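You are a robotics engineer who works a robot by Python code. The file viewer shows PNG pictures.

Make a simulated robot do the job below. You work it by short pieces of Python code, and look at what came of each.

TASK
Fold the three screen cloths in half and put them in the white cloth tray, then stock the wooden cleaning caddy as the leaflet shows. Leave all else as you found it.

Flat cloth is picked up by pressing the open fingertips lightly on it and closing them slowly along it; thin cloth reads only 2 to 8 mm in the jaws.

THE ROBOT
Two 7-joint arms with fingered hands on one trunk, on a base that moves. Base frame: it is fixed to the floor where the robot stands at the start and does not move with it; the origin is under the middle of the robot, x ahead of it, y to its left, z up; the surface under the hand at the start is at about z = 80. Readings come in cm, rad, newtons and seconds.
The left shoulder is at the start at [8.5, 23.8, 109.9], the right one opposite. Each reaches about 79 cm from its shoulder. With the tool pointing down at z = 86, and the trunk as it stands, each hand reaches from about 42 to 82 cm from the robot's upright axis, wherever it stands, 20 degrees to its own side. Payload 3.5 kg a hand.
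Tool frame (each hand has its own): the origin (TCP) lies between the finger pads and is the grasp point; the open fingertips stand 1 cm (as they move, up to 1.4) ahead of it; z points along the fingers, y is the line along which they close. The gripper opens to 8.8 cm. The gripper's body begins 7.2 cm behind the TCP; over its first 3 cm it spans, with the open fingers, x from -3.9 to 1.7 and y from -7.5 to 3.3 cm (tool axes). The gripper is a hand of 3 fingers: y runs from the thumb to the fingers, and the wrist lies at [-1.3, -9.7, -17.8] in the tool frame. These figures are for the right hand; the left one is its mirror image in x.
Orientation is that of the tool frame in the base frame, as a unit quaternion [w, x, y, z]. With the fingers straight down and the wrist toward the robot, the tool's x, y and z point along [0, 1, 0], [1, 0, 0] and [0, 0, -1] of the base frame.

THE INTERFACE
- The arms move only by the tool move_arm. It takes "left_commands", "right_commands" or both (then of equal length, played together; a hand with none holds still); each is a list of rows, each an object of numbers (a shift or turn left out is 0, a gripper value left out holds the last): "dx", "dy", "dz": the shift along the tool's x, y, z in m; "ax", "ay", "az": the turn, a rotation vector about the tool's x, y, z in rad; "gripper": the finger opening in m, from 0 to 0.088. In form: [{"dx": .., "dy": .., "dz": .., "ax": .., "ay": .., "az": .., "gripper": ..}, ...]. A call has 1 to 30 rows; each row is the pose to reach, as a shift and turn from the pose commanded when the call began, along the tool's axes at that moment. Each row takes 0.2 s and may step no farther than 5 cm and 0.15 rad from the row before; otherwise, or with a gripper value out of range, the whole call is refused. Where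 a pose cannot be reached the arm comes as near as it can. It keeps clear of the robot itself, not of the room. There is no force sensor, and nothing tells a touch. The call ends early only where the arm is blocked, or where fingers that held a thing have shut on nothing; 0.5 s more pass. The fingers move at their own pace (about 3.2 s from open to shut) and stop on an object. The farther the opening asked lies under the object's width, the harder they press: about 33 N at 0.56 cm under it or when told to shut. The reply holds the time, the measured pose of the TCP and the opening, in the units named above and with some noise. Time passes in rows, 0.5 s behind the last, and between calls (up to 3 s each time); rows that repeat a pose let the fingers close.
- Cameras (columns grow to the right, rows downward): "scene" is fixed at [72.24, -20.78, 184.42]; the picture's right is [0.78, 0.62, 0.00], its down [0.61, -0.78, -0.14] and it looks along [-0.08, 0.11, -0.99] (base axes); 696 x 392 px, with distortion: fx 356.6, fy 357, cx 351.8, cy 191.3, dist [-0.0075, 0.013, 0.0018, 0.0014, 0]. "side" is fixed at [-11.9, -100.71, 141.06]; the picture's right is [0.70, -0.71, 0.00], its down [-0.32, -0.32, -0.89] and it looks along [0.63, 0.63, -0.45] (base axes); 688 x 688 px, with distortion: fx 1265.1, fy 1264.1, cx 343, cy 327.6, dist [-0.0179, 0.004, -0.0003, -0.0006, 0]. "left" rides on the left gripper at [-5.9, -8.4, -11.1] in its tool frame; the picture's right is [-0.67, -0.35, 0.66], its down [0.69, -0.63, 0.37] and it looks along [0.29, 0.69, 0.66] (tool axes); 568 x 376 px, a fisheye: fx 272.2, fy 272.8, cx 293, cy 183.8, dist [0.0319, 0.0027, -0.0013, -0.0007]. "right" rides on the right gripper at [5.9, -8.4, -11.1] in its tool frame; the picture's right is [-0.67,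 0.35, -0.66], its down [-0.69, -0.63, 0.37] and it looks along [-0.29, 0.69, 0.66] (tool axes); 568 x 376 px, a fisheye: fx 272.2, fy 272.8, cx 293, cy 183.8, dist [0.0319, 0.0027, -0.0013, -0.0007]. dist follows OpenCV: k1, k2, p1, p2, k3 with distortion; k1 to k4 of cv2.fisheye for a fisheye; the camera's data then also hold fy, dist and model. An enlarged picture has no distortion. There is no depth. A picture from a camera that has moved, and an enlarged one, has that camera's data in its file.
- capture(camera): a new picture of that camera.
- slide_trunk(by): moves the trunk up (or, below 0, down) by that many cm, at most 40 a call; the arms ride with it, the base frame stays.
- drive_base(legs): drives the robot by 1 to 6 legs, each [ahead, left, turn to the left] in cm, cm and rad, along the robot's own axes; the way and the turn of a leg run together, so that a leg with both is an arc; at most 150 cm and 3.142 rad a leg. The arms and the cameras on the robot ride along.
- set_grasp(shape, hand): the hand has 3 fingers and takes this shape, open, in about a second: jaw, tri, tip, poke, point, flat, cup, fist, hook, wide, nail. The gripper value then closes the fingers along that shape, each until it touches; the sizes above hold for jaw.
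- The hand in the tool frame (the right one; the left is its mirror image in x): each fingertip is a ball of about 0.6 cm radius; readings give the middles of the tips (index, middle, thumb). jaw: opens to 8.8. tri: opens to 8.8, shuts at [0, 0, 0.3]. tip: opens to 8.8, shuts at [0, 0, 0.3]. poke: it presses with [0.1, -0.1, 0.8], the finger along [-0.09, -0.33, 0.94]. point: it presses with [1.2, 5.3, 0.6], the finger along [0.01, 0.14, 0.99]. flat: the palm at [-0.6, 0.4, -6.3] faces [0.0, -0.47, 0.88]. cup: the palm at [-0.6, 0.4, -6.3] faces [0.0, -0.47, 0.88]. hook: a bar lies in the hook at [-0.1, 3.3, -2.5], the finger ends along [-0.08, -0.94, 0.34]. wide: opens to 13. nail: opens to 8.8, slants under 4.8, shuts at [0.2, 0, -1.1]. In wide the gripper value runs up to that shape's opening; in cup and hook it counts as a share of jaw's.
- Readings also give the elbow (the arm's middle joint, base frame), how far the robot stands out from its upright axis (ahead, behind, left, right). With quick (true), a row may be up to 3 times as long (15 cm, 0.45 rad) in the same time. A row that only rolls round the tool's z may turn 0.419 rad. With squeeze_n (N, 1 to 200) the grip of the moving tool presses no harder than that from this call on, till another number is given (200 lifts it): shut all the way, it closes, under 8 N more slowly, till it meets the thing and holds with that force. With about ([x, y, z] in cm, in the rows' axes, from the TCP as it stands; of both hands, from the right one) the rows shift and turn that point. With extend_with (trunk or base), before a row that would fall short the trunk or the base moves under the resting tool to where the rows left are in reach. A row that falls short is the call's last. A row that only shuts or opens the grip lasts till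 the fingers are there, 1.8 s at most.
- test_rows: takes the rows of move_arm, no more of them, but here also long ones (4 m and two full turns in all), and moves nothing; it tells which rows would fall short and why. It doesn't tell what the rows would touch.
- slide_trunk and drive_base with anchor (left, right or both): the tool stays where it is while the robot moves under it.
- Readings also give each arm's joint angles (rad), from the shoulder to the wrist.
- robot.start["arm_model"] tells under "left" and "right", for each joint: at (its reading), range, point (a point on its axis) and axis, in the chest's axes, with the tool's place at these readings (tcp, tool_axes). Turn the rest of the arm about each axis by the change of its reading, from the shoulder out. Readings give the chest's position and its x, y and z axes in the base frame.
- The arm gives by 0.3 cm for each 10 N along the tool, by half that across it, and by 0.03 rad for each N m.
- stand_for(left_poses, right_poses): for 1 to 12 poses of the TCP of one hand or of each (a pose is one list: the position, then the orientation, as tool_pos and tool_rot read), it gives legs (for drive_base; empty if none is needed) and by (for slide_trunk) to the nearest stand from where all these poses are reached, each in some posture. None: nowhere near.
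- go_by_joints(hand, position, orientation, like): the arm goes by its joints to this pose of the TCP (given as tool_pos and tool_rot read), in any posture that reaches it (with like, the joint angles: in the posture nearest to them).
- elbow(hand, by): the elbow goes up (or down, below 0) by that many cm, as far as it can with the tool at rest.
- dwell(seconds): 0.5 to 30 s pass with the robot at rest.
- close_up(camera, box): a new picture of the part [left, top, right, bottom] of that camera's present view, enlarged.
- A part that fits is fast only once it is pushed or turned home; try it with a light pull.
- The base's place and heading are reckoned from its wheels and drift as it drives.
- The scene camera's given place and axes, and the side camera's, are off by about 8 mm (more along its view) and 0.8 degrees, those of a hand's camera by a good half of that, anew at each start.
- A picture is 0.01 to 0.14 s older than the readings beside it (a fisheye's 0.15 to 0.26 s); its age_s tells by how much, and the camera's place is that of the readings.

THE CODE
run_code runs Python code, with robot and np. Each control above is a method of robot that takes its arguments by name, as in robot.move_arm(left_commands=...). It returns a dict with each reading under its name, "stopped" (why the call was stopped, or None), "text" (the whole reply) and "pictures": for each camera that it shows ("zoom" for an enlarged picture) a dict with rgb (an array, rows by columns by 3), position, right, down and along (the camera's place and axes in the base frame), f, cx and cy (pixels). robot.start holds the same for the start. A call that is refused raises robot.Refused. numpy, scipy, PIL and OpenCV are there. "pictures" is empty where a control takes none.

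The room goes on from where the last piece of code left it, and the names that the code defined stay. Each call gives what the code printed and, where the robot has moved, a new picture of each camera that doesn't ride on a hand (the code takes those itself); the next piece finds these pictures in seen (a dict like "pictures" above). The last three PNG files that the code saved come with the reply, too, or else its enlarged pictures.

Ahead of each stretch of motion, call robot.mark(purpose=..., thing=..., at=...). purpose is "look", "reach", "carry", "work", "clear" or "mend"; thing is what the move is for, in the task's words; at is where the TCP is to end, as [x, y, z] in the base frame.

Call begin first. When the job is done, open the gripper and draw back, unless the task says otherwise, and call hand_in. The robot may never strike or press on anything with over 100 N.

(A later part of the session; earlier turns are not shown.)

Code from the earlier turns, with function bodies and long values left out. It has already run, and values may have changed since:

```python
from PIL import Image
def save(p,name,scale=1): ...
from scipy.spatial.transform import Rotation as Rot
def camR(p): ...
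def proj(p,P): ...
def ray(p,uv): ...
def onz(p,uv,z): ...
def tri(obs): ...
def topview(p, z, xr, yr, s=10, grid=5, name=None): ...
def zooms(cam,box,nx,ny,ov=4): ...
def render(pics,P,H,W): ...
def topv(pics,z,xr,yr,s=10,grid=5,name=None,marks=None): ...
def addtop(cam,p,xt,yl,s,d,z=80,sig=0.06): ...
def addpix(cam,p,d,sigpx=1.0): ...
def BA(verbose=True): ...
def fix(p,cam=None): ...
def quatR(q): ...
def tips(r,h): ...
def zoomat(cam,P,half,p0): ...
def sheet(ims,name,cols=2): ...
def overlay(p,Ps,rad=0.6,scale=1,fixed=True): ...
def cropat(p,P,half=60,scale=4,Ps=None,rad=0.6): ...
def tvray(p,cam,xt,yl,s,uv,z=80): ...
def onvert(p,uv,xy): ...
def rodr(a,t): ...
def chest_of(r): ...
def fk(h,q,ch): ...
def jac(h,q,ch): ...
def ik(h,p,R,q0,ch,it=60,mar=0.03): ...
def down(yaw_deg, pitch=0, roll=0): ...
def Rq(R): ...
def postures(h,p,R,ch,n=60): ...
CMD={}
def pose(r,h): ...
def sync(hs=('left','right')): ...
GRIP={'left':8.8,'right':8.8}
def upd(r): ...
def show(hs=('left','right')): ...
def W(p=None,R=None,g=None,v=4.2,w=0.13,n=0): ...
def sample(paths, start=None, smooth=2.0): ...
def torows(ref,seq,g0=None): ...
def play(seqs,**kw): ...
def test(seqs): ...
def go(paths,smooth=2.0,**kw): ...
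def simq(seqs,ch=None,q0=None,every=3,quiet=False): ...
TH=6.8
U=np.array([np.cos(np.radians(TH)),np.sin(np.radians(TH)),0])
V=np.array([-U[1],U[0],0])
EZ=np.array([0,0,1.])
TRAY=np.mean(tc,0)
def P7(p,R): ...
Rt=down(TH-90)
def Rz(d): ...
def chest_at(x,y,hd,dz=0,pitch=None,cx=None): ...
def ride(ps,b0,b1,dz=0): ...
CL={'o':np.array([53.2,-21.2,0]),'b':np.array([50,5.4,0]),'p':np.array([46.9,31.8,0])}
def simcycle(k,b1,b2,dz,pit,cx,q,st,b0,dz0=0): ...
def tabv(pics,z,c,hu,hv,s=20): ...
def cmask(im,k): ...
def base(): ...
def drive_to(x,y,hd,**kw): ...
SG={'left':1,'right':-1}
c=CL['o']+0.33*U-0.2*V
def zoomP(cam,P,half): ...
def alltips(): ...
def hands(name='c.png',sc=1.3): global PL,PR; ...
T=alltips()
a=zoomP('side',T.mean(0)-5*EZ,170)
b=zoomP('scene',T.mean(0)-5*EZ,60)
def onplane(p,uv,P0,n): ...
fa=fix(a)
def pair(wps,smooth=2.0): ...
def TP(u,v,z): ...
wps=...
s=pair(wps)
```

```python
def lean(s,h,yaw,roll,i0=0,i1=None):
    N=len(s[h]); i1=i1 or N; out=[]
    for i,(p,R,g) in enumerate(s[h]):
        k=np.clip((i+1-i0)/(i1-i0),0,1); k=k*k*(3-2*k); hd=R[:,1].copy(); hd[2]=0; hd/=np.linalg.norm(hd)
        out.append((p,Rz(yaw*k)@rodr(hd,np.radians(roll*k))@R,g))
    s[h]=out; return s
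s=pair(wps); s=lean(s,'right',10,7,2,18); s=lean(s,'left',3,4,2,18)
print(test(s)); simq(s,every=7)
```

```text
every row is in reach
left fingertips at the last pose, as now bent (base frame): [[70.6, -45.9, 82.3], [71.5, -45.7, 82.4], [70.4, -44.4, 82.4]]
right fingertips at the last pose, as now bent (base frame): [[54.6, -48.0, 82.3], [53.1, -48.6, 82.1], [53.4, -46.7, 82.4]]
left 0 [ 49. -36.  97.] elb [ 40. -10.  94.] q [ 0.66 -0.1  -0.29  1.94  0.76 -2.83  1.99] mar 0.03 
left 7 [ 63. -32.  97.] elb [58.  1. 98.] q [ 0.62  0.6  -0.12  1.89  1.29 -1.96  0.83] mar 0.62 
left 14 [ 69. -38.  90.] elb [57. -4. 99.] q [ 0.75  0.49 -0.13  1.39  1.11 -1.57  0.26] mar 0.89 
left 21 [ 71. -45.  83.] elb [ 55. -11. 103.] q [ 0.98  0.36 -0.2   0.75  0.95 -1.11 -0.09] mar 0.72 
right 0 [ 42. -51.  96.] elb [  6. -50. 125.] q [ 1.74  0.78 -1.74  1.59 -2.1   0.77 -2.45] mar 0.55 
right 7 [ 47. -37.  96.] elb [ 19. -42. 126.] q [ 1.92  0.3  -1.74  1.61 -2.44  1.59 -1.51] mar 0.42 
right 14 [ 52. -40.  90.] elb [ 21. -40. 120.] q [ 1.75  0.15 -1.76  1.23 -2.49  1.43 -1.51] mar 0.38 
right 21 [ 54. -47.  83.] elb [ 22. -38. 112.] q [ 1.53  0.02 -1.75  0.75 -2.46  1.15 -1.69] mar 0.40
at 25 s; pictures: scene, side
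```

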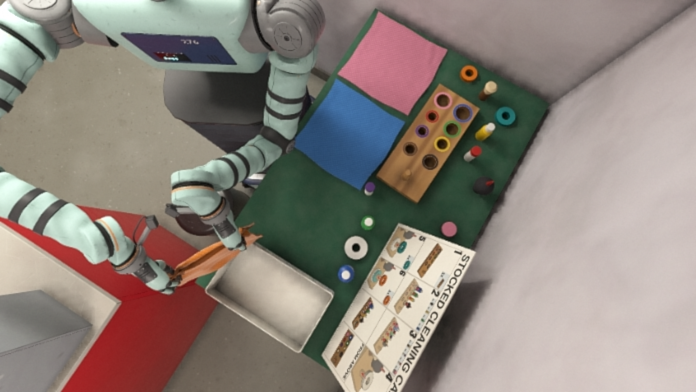

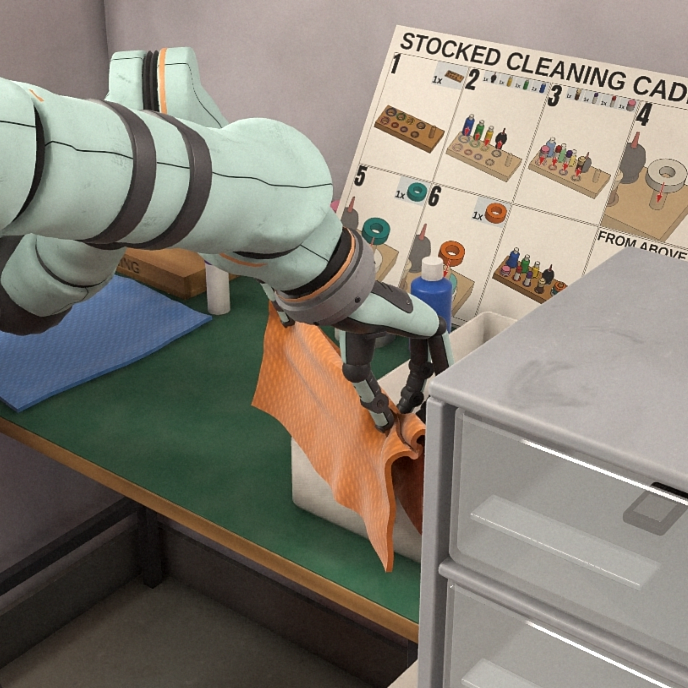

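```python
T=alltips()
a=zoomP('side',T.mean(0),130); overlay(a,T,scale=1.3).save('a.png')
b=zoomP('scene',T.mean(0),45); overlay(b,T,scale=1.6).save('b.png')
```

```text
at 25 s; pictures: a.png, b.png
```

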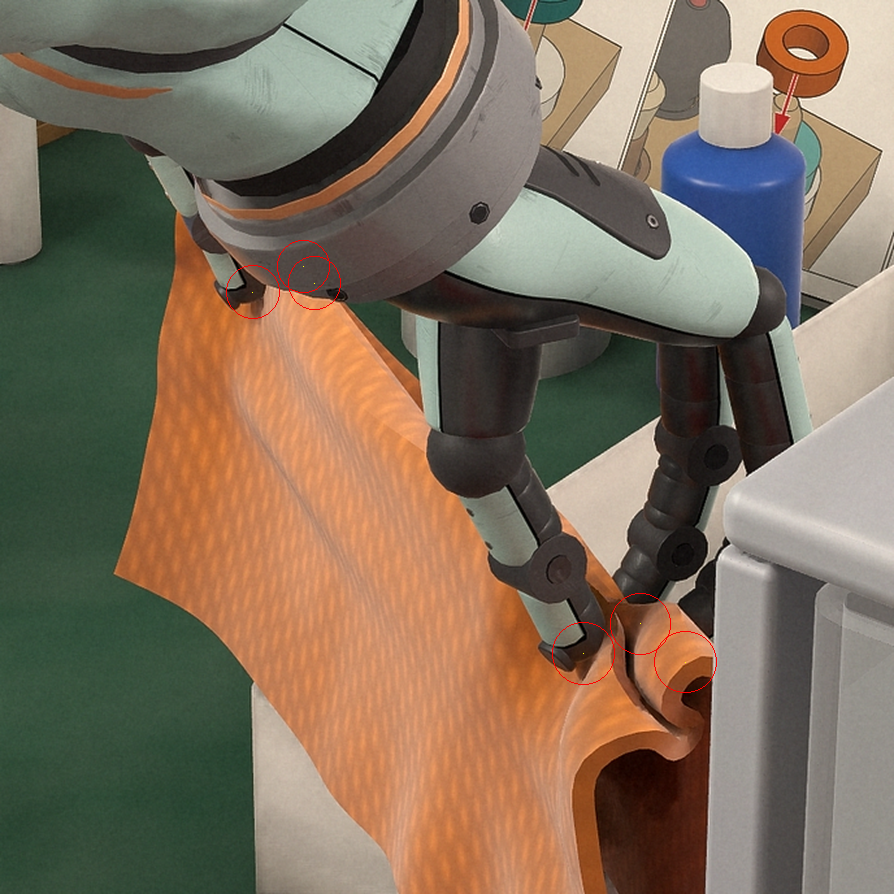

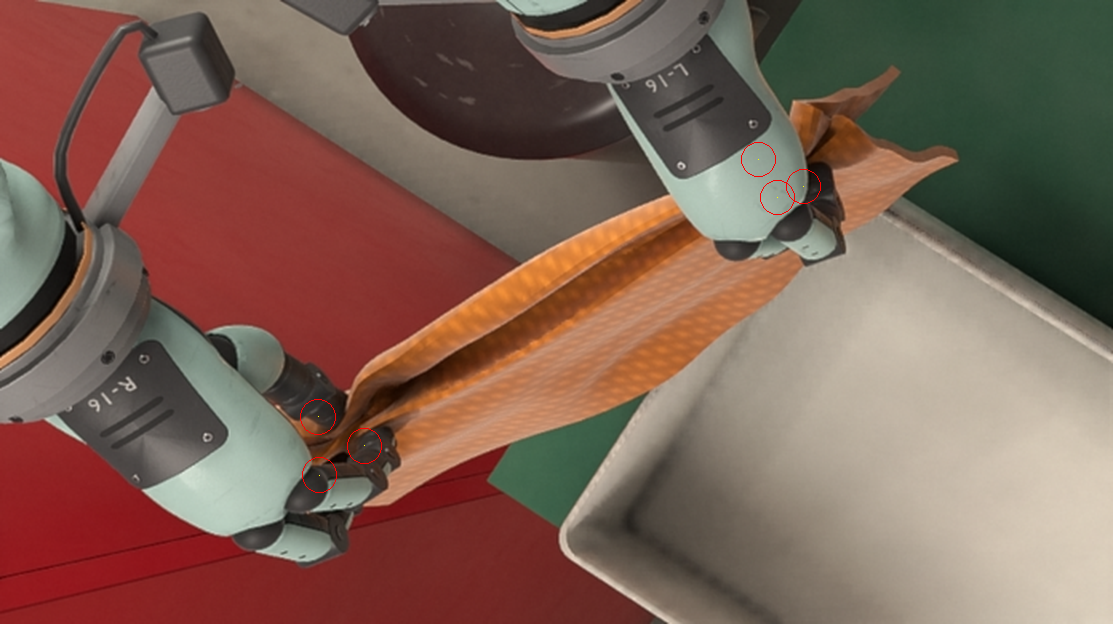

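```python
play({h:s[h][:16] for h in s}); show()
b=zoomP('scene',TP(0,3,86),48); save(b,'b.png',1.6)
hands()
```

```text
left [ 69.64 -39.52  88.72] err [ 0.07  0.09 -0.09] [ 0.   0.2 -0.1] yaw -80.4 gap 0.42 elb [56.5, -4.3, 99.5] q [0.77, 0.48, -0.15, 1.32, 1.07, -1.51, 0.22]
right [ 52.62 -41.44  88.61] err [ 0.12  0.2  -0.07] [-0.1  0.4 -0.2] yaw -73.9 gap 0.35 elb [21.4, -39.8, 118.6] q [1.71, 0.13, -1.76, 1.18, -2.5, 1.4, -1.52]
t 28.6 base [13.5, -2.57, -0.959] chest [13.71, -2.79, 118.62] pitch -0.1031 stopped None
at 29 s; pictures: scene, side, b.png, c.png
```

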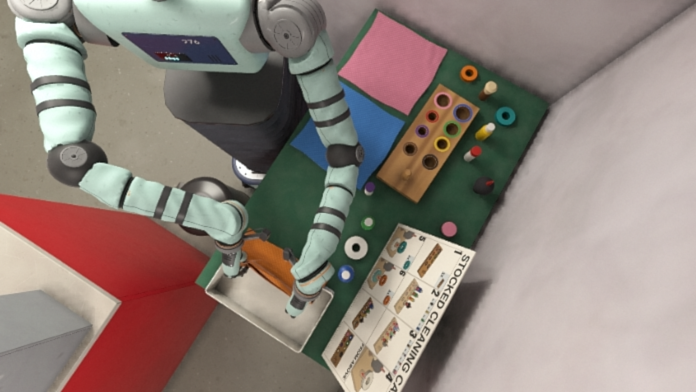

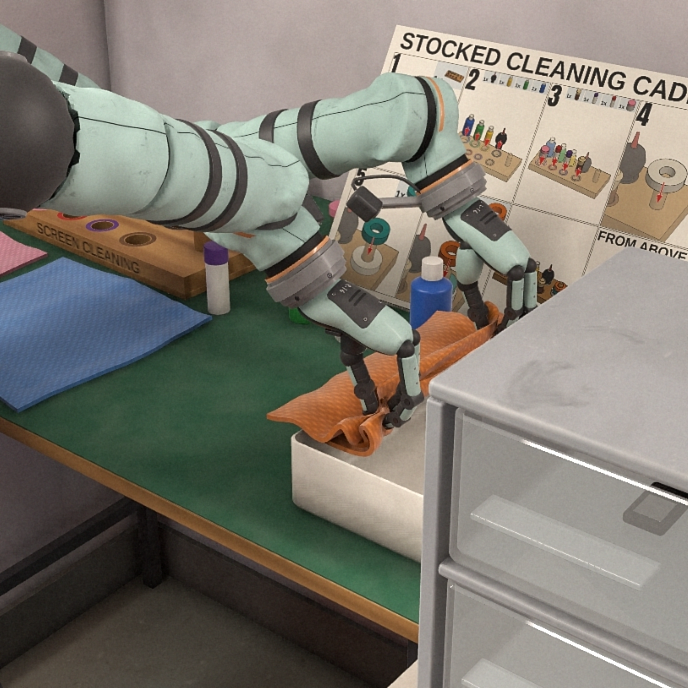

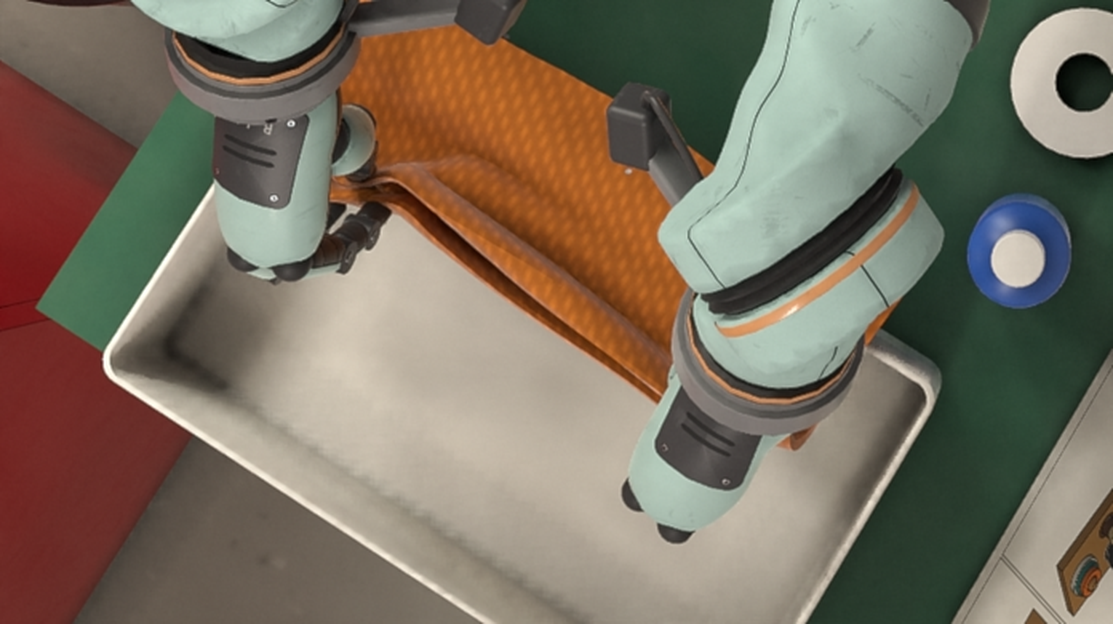

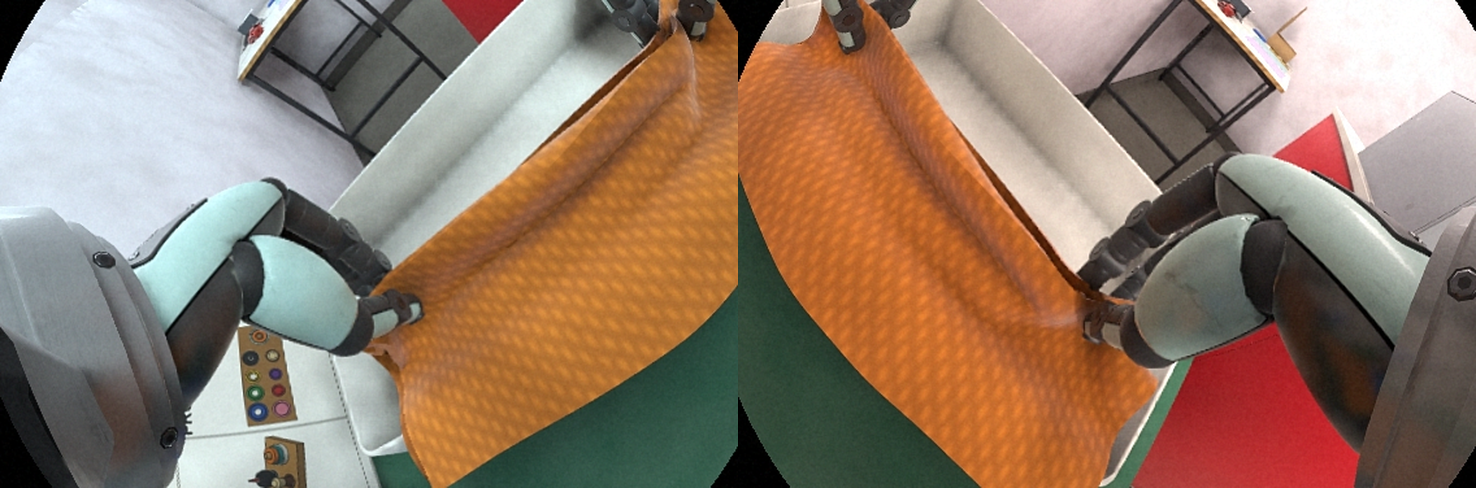

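```python
s2=pair([W(TP(0.3,0.3,85),v=1.8),W(TP(0.3,-3.2,82.8),v=1.3)],smooth=1.5)
print(test(s2)[:200]); play(s2); show()
b=zoomP('scene',TP(0,0,86),48); save(b,'b.png',1.6)
hands()
```

```text
every row is in reach
left fingertips at the last pose, as now bent (base frame): [[70.9, -46.3, 82.5], [71.9, -46.0, 82.7], [70.5, -44.9, 82.7]]
right fingertips at the last pose, as now bent (base f
left [ 71.33 -45.49  82.85] err [ 0.06  0.05 -0.01] [-0.1  0.2  0. ] yaw -80.2 gap 0.42 elb [55.0, -10.9, 103.2] q [0.98, 0.36, -0.2, 0.75, 0.97, -1.11, -0.09]
right [ 54.32 -47.53  82.74] err [0.13 0.04 0.  ] [-0.2  0.2  0. ] yaw -73.7 gap 0.35 elb [22.0, -37.3, 112.5] q [1.54, 0.0, -1.76, 0.72, -2.44, 1.16, -1.7]
t 30.8 base [13.5, -2.57, -0.959] chest [13.69, -2.8, 118.62] pitch -0.103 stopped None
at 31 s; pictures: scene, side, b.png, c.png
```

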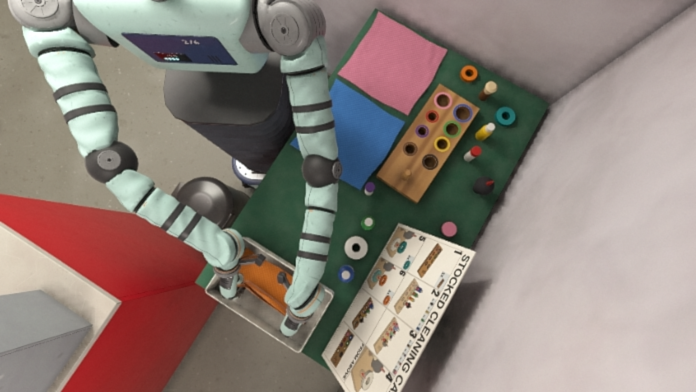

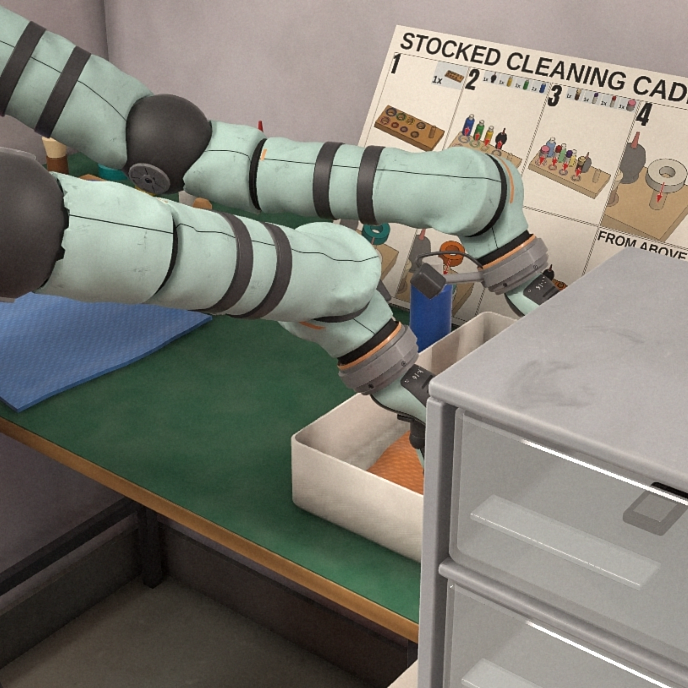

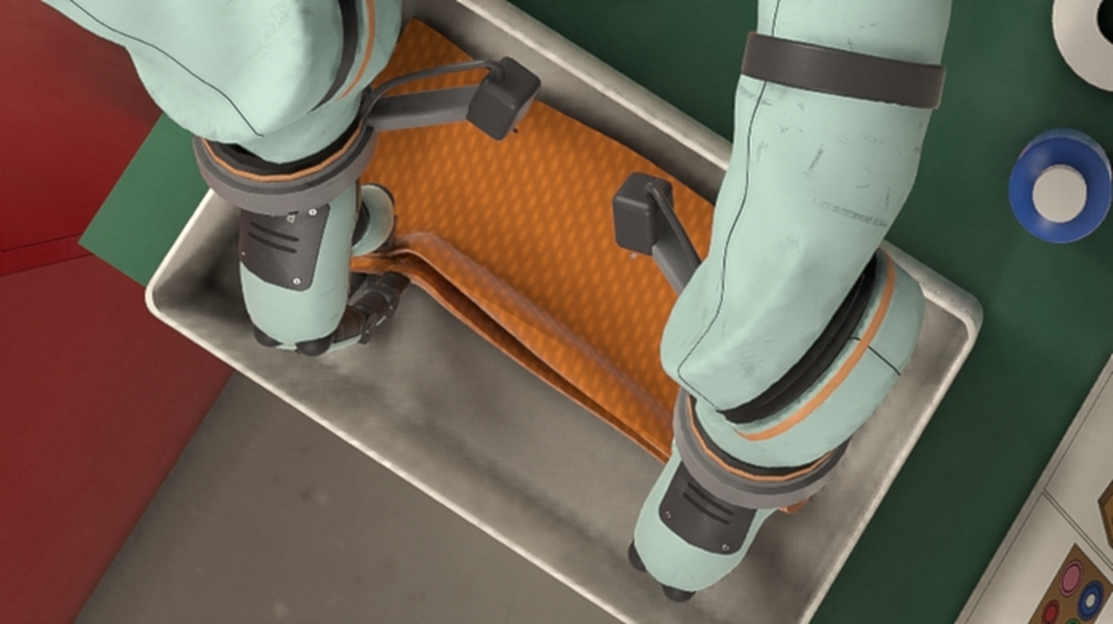

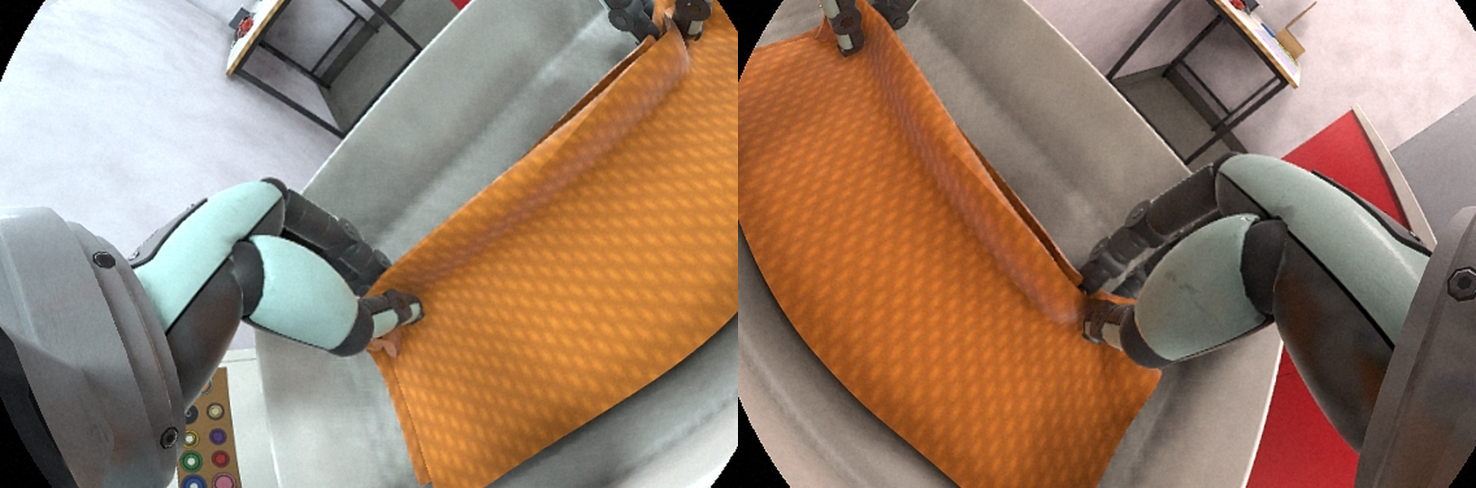

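```python
robot.mark(purpose='clear',thing='orange screen cloth',at=[float(x) for x in TP(6,2,98)])
p0={h:CMD[h][0].copy() for h in SG}
go({h:[W(g=1.4,n=1),W(p0[h]+0.2*EZ,g=3.2,n=4),W(p0[h]+4*EZ-0.5*V,g=3.6,v=1.3),W(p0[h]+15*EZ+4*V-2*U,g=5.5,v=3.5)] for h in SG},smooth=1.2); show()
b=zoomP('scene',TP(0,0,86),48); save(b,'b.png',1.6)
hands()
```

```text
left [ 68.79 -41.67  97.83] err [-0.02  0.13 -0.03] [-0.1  0.1  0. ] yaw -80.2 gap 5.41 elb [57.7, -7.7, 103.3] q [0.94, 0.48, -0.12, 1.36, 1.18, -1.76, 0.39]
right [ 51.76 -43.76  97.7 ] err [ 0.03  0.07 -0.04] [-0.3  0.2  0. ] yaw -73.7 gap 5.34 elb [19.2, -41.8, 124.9] q [1.87, 0.29, -1.7, 1.31, -2.39, 1.46, -1.63]
t 35.3 base [13.5, -2.57, -0.959] chest [13.69, -2.78, 118.55] pitch -0.1034 stopped None
at 35 s; pictures: scene, side, b.png, c.png
```

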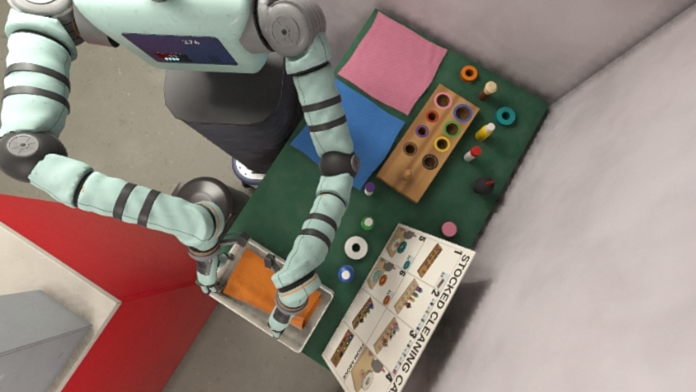

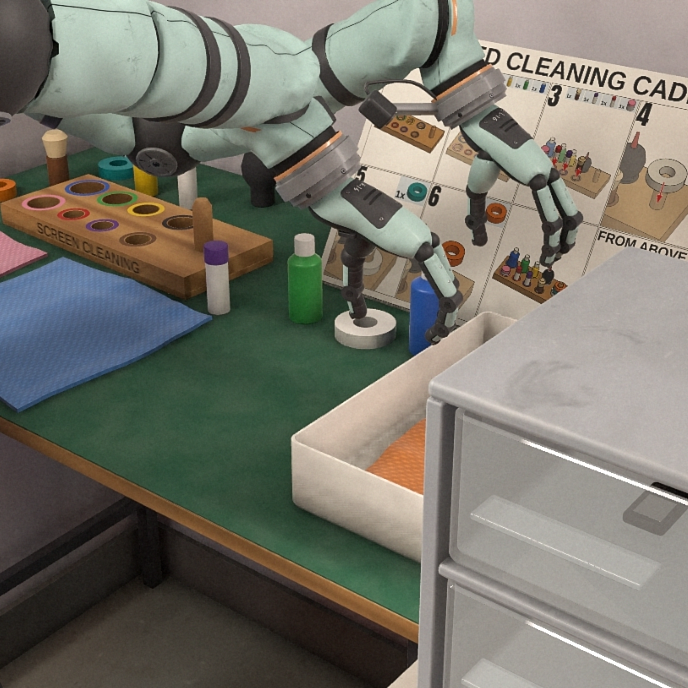

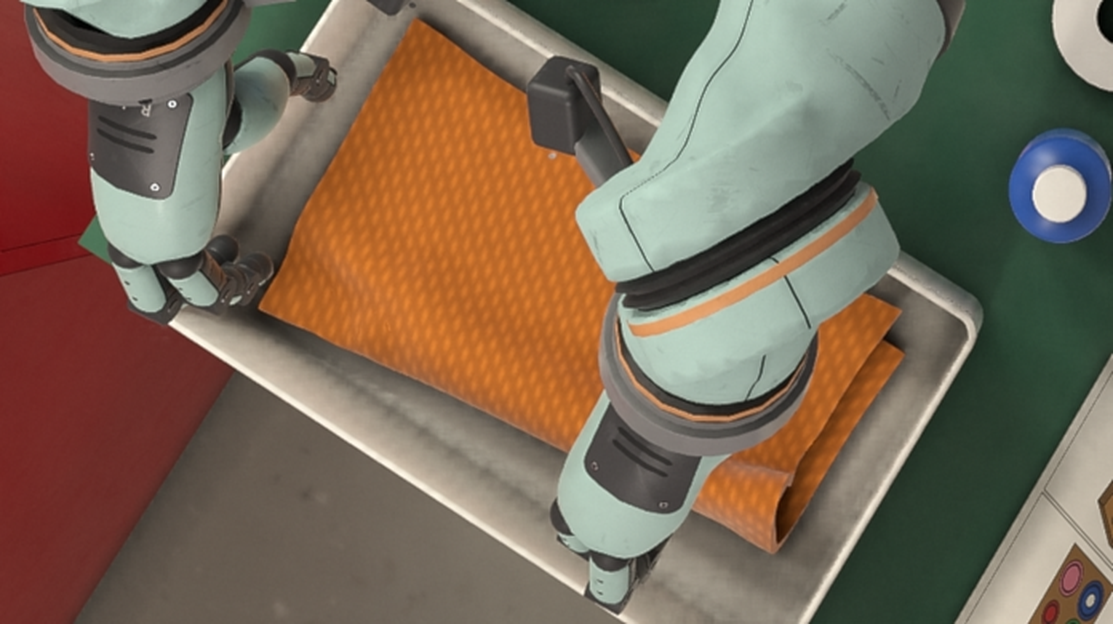

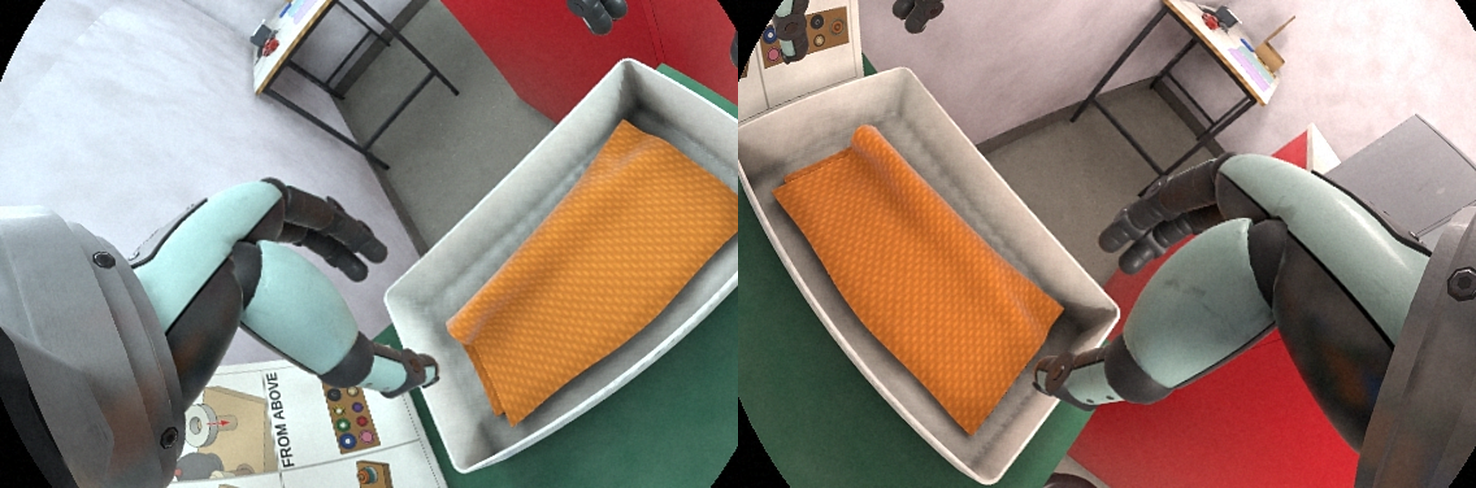

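```python
a=robot.close_up(camera='left',box=[320,70,568,350])['pictures']['zoom']; b=robot.close_up(camera='right',box=[10,70,270,350])['pictures']['zoom']
sheet([Image.fromarray(x['rgb']).resize((800,800),Image.LANCZOS) for x in (a,b)],'a.png')
z=zoomP('scene',TP(0,0,82),48); im,_,_=tabv([fix(z)],81.3,TRAY,17,12,30); Image.fromarray(im).save('b.png')
```

```text
at 35 s; pictures: a.png, b.png
```

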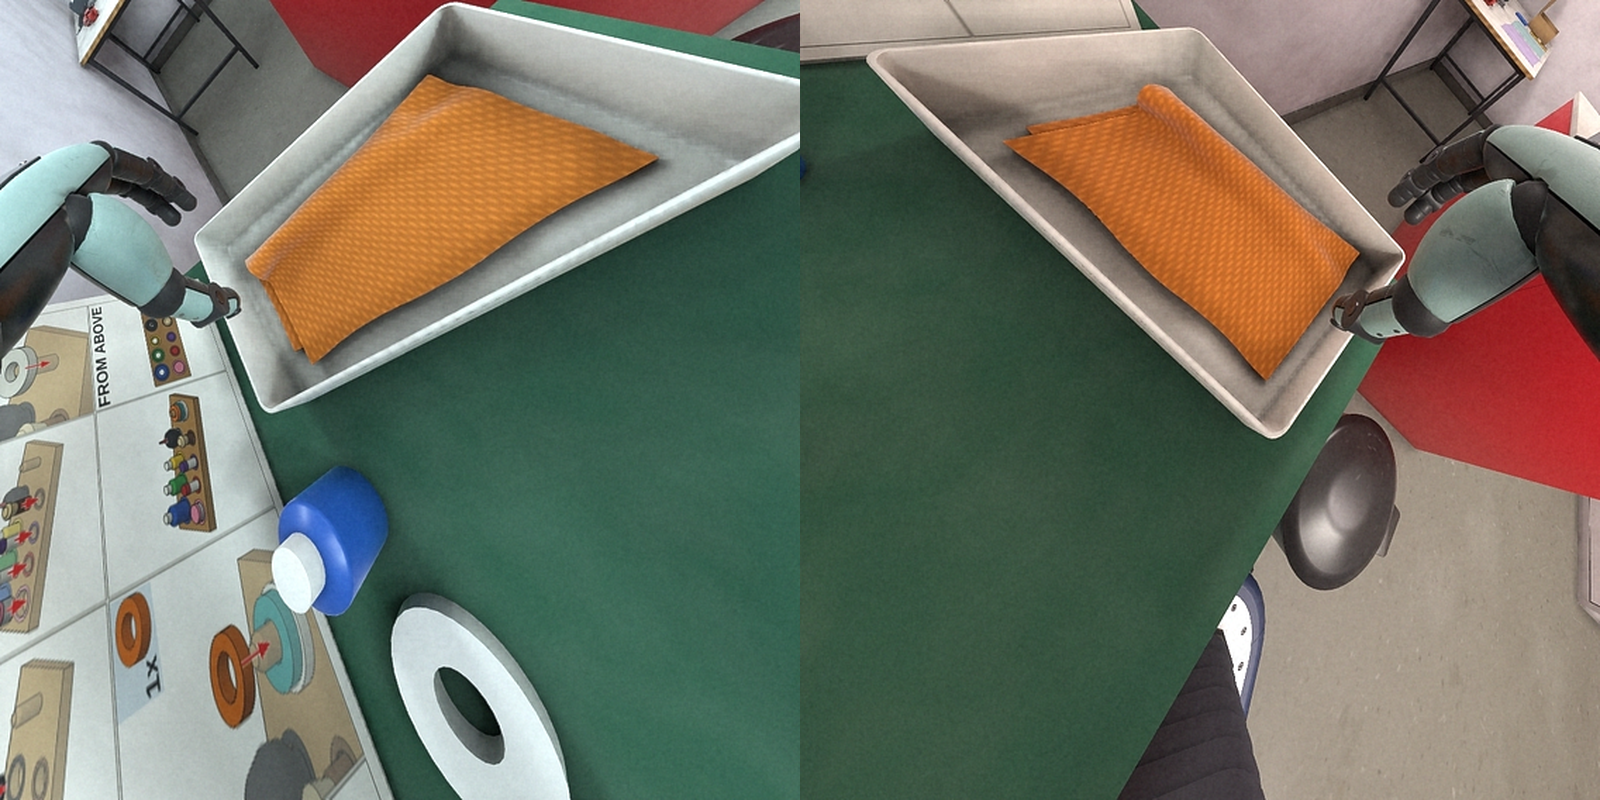

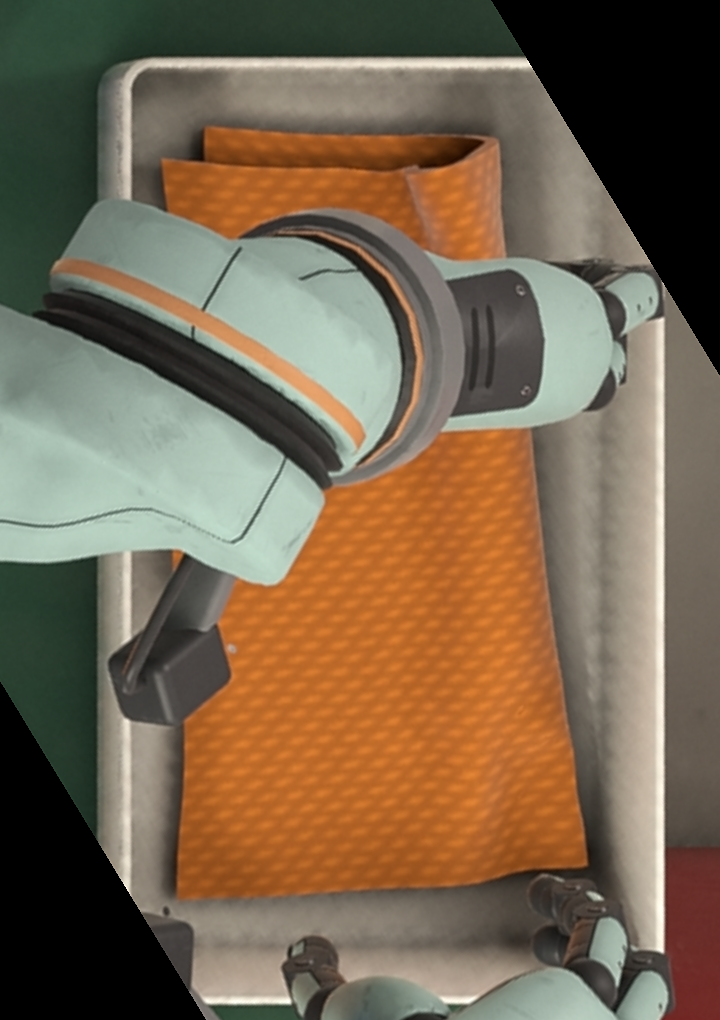

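```python
a=robot.close_up(camera='left',box=[325,225,415,315])['pictures']['zoom']; b=robot.close_up(camera='right',box=[40,75,130,165])['pictures']['zoom']
a2=robot.close_up(camera='left',box=[440,80,530,170])['pictures']['zoom']; b2=robot.close_up(camera='right',box=[175,205,265,295])['pictures']['zoom']
sheet([Image.fromarray(x['rgb']) for x in (a,b,a2,b2)],'a.png')
z=zoomP('scene',TP(11,-2,82),14); save(z,'b.png',1.5)
```

```text
at 35 s; pictures: a.png, b.png
```

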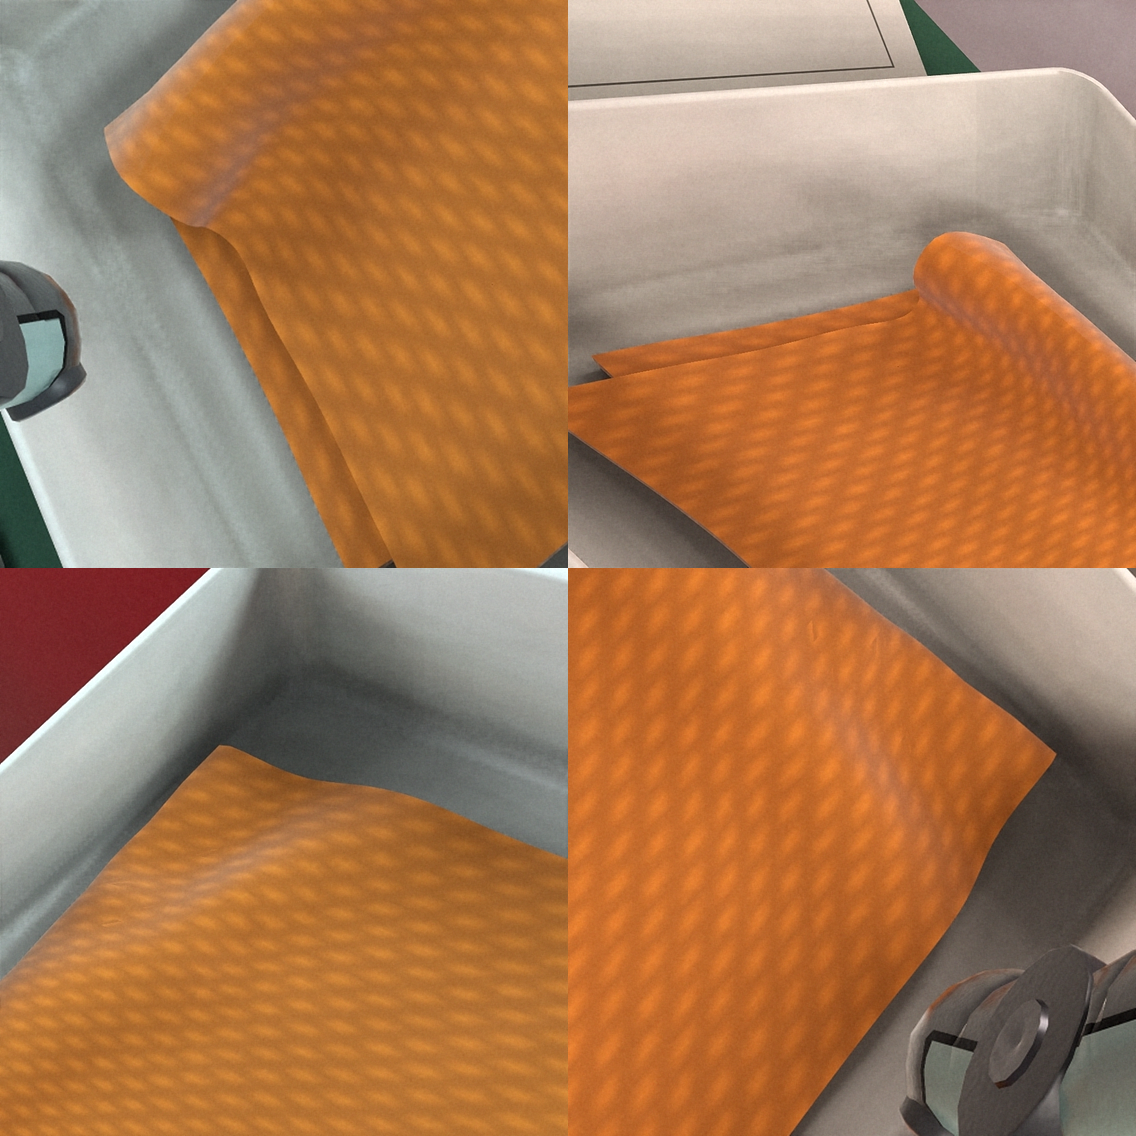

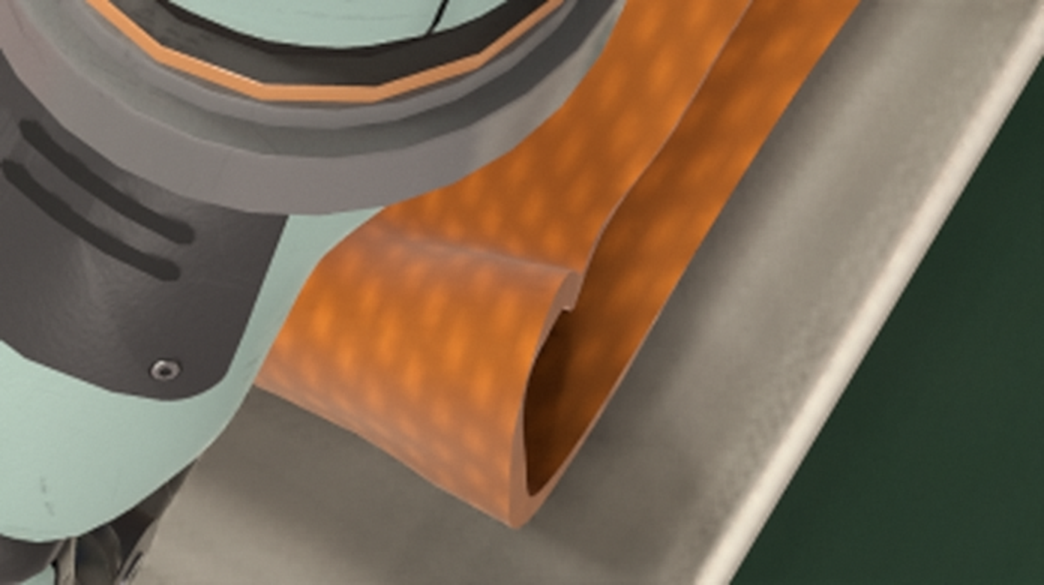

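```python
R=down(TH); cb=CL['b']-0.2*V
PB={'left':cb+8.6*V+(0.7-0.8)*U,'right':cb-8.6*V+(0.25-0.8)*U}
b1=(0.5,1.5,-2)
robot.mark(purpose='reach',thing='blue screen cloth',at=[float(x) for x in PB['left']+81.2*EZ])
sync()
pre={h:ride((PB[h]+90*EZ,R),b1,base()) for h in SG}; print({h:pre[h][0].round(1) for h in SG})
s=sample({h:[W(pre[h][0],pre[h][1],7.0)] for h in SG}); t=test(s); print(t[:200]); simq(s,every=20)
if t.startswith('every'):
    play(s); drive_to(*b1); show()
```

```text
{'left': array([ 52.4, -33.8,  90. ]), 'right': array([ 39.7, -45.4,  90. ])}
every row is in reach
left fingertips at the last pose, as now bent (base frame): [[54.4, -36.6, 89.7], [55.5, -35.5, 89.7], [50.1, -31.4, 89.7]]
right fingertips at the last pose, as now bent (base f
left 0 [ 68. -41.  97.] elb [ 57.  -7. 103.] q [ 0.91  0.47 -0.13  1.39  1.15 -1.76  0.45] mar 0.88 
left 6 [ 52. -34.  90.] elb [47. -2. 92.] q [ 0.49  0.2  -0.34  2.    0.72 -2.19  1.39] mar 0.51 
right 0 [ 51. -44.  97.] elb [ 19. -42. 125.] q [ 1.86  0.31 -1.71  1.34 -2.4   1.44 -1.64] mar 0.46 
right 6 [ 40. -45.  90.] elb [ 10. -49. 123.] q [ 1.73  0.65 -1.86  1.81 -2.64  1.15 -1.69] mar 0.22 
left [48.87 14.38 90.01] err [0. 0. 0.] [0. 0. 0.] yaw 7.2 gap 7.01 elb [20.1, 29.3, 92.0] q [0.5, 0.22, -0.35, 2.02, 0.74, -2.2, 1.41]
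right [50.61 -2.75 89.98] err [0. 0. 0.] [0. 0. 0.] yaw 7.2 gap 6.88 elb [35.3, -28.9, 123.5] q [1.74, 0.65, -1.86, 1.82, -2.64, 1.15, -1.68]
t 41.0 base [0.67, 1.4, -0.024] chest [0.74, 1.58, 118.57] pitch -0.1023 stopped None
at 41 s; pictures: scene, side
```

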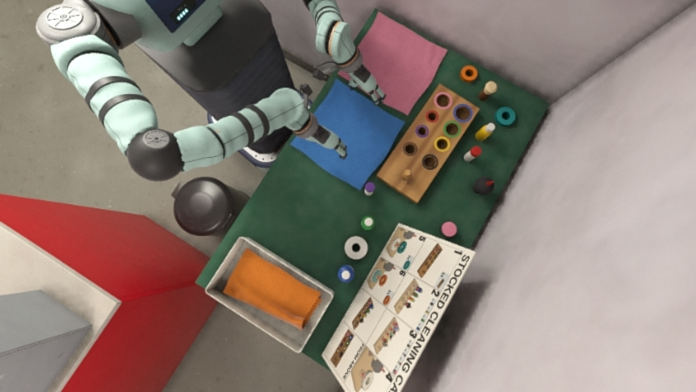

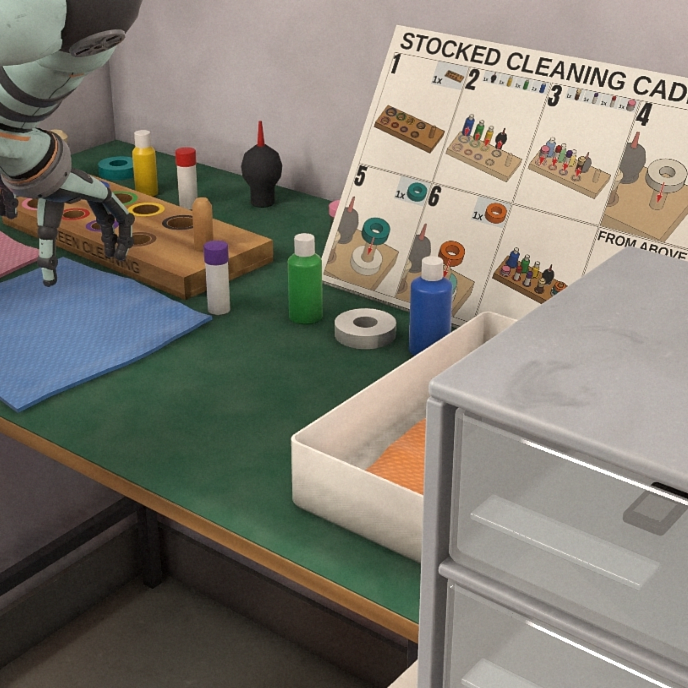

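```python
T=alltips()
a=zoomP('side',T[3:].mean(0),75); b=zoomP('scene',T.mean(0),40)
overlay(a,T,scale=1.2).save('a.png'); overlay(b,T,scale=2).save('b.png')
z=zoomP('scene',TP(0,0,82),56); im,uu,vv=tabv([fix(z)],81.3,TRAY,17,12,25); Image.fromarray(im).save('c.png')
m=cmask(im,'o'); print('area',m.sum()/625)
```

```text
area 284.3072
at 41 s; pictures: a.png, b.png, c.png
```

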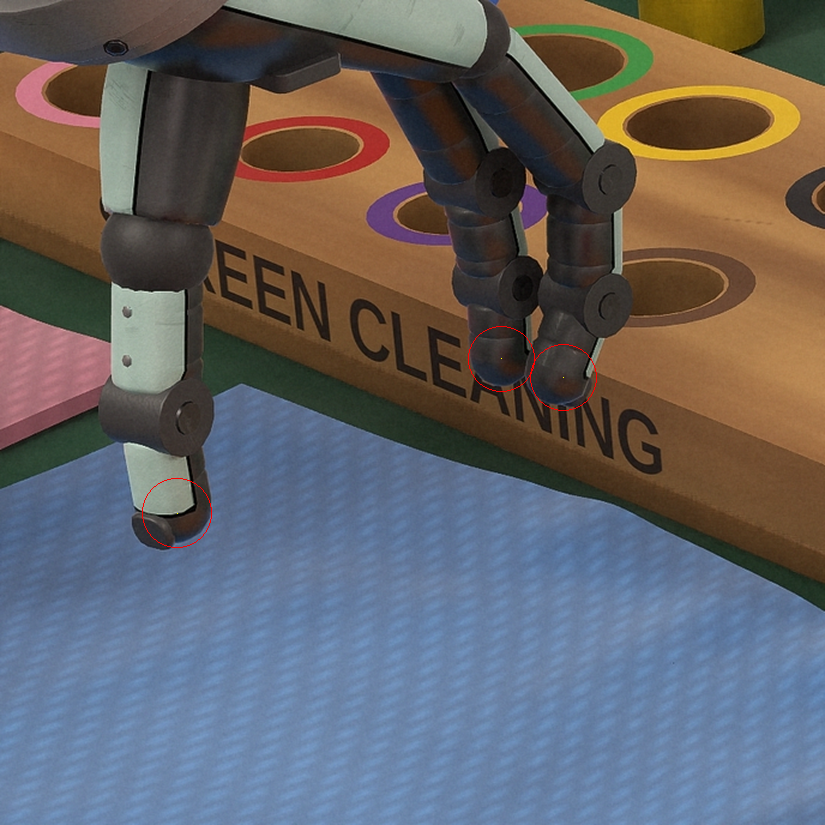

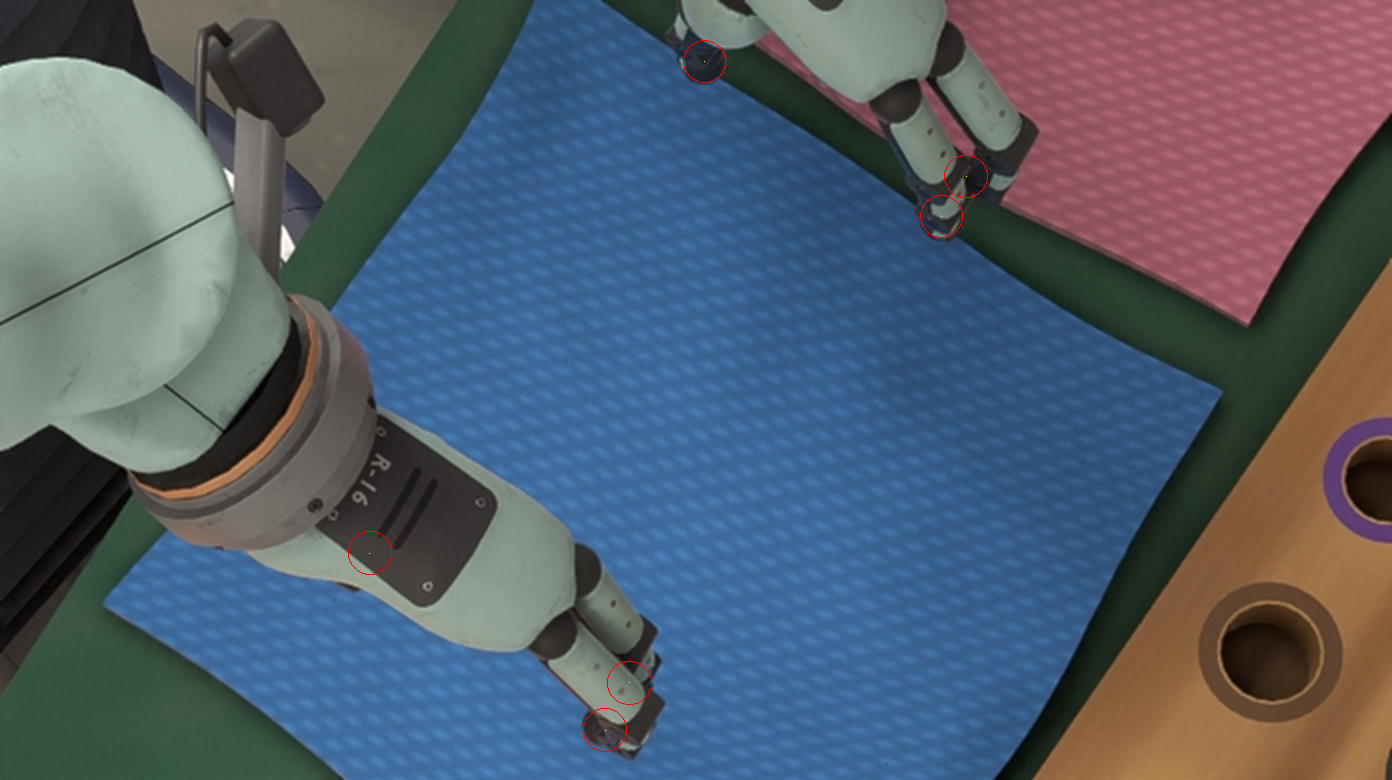

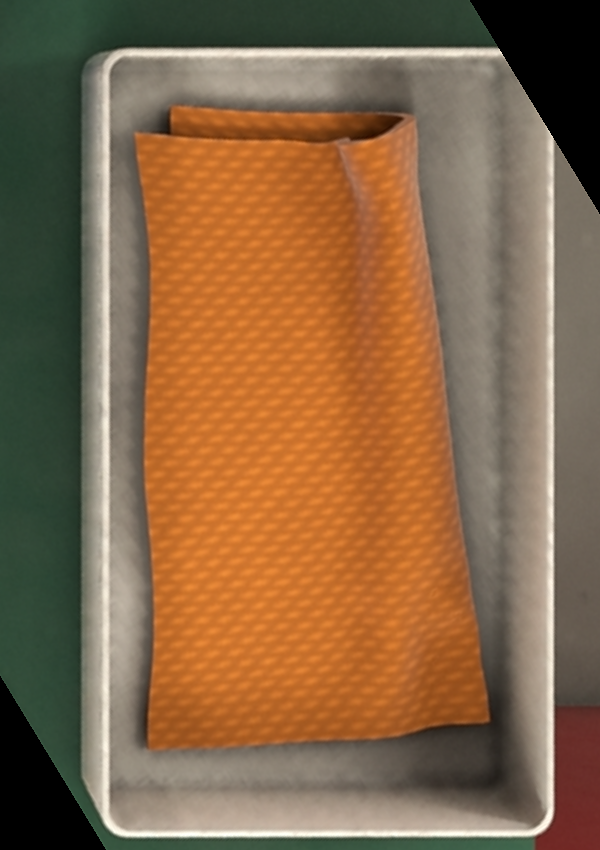

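```python
ZP={'left':81.03,'right':80.97}
go({h:[W(PB[h]+82.3*EZ,R,v=2.8),W(PB[h]+ZP[h]*EZ,v=0.6)] for h in SG},smooth=1.2); show()
```

```text
left [48.93 13.75 81.25] err [0.02 0.02 0.22] [ 0.1 -0.4 -0.2] yaw 6.6 gap 6.98 elb [18.2, 32.21, 91.6] q [0.43, 0.32, -0.52, 1.85, 0.54, -1.8, 1.38]
right [50.53 -3.35 81.18] err [0.03 0.05 0.21] [-0.1 -0.2  0. ] yaw 6.8 gap 6.88 elb [35.6, -27.7, 116.9] q [1.55, 0.55, -1.92, 1.67, -2.82, 1.1, -1.58]
t 42.9 base [0.67, 1.4, -0.024] chest [0.59, 1.58, 118.6] pitch -0.1007 stopped None
at 43 s; pictures: scene, side
```

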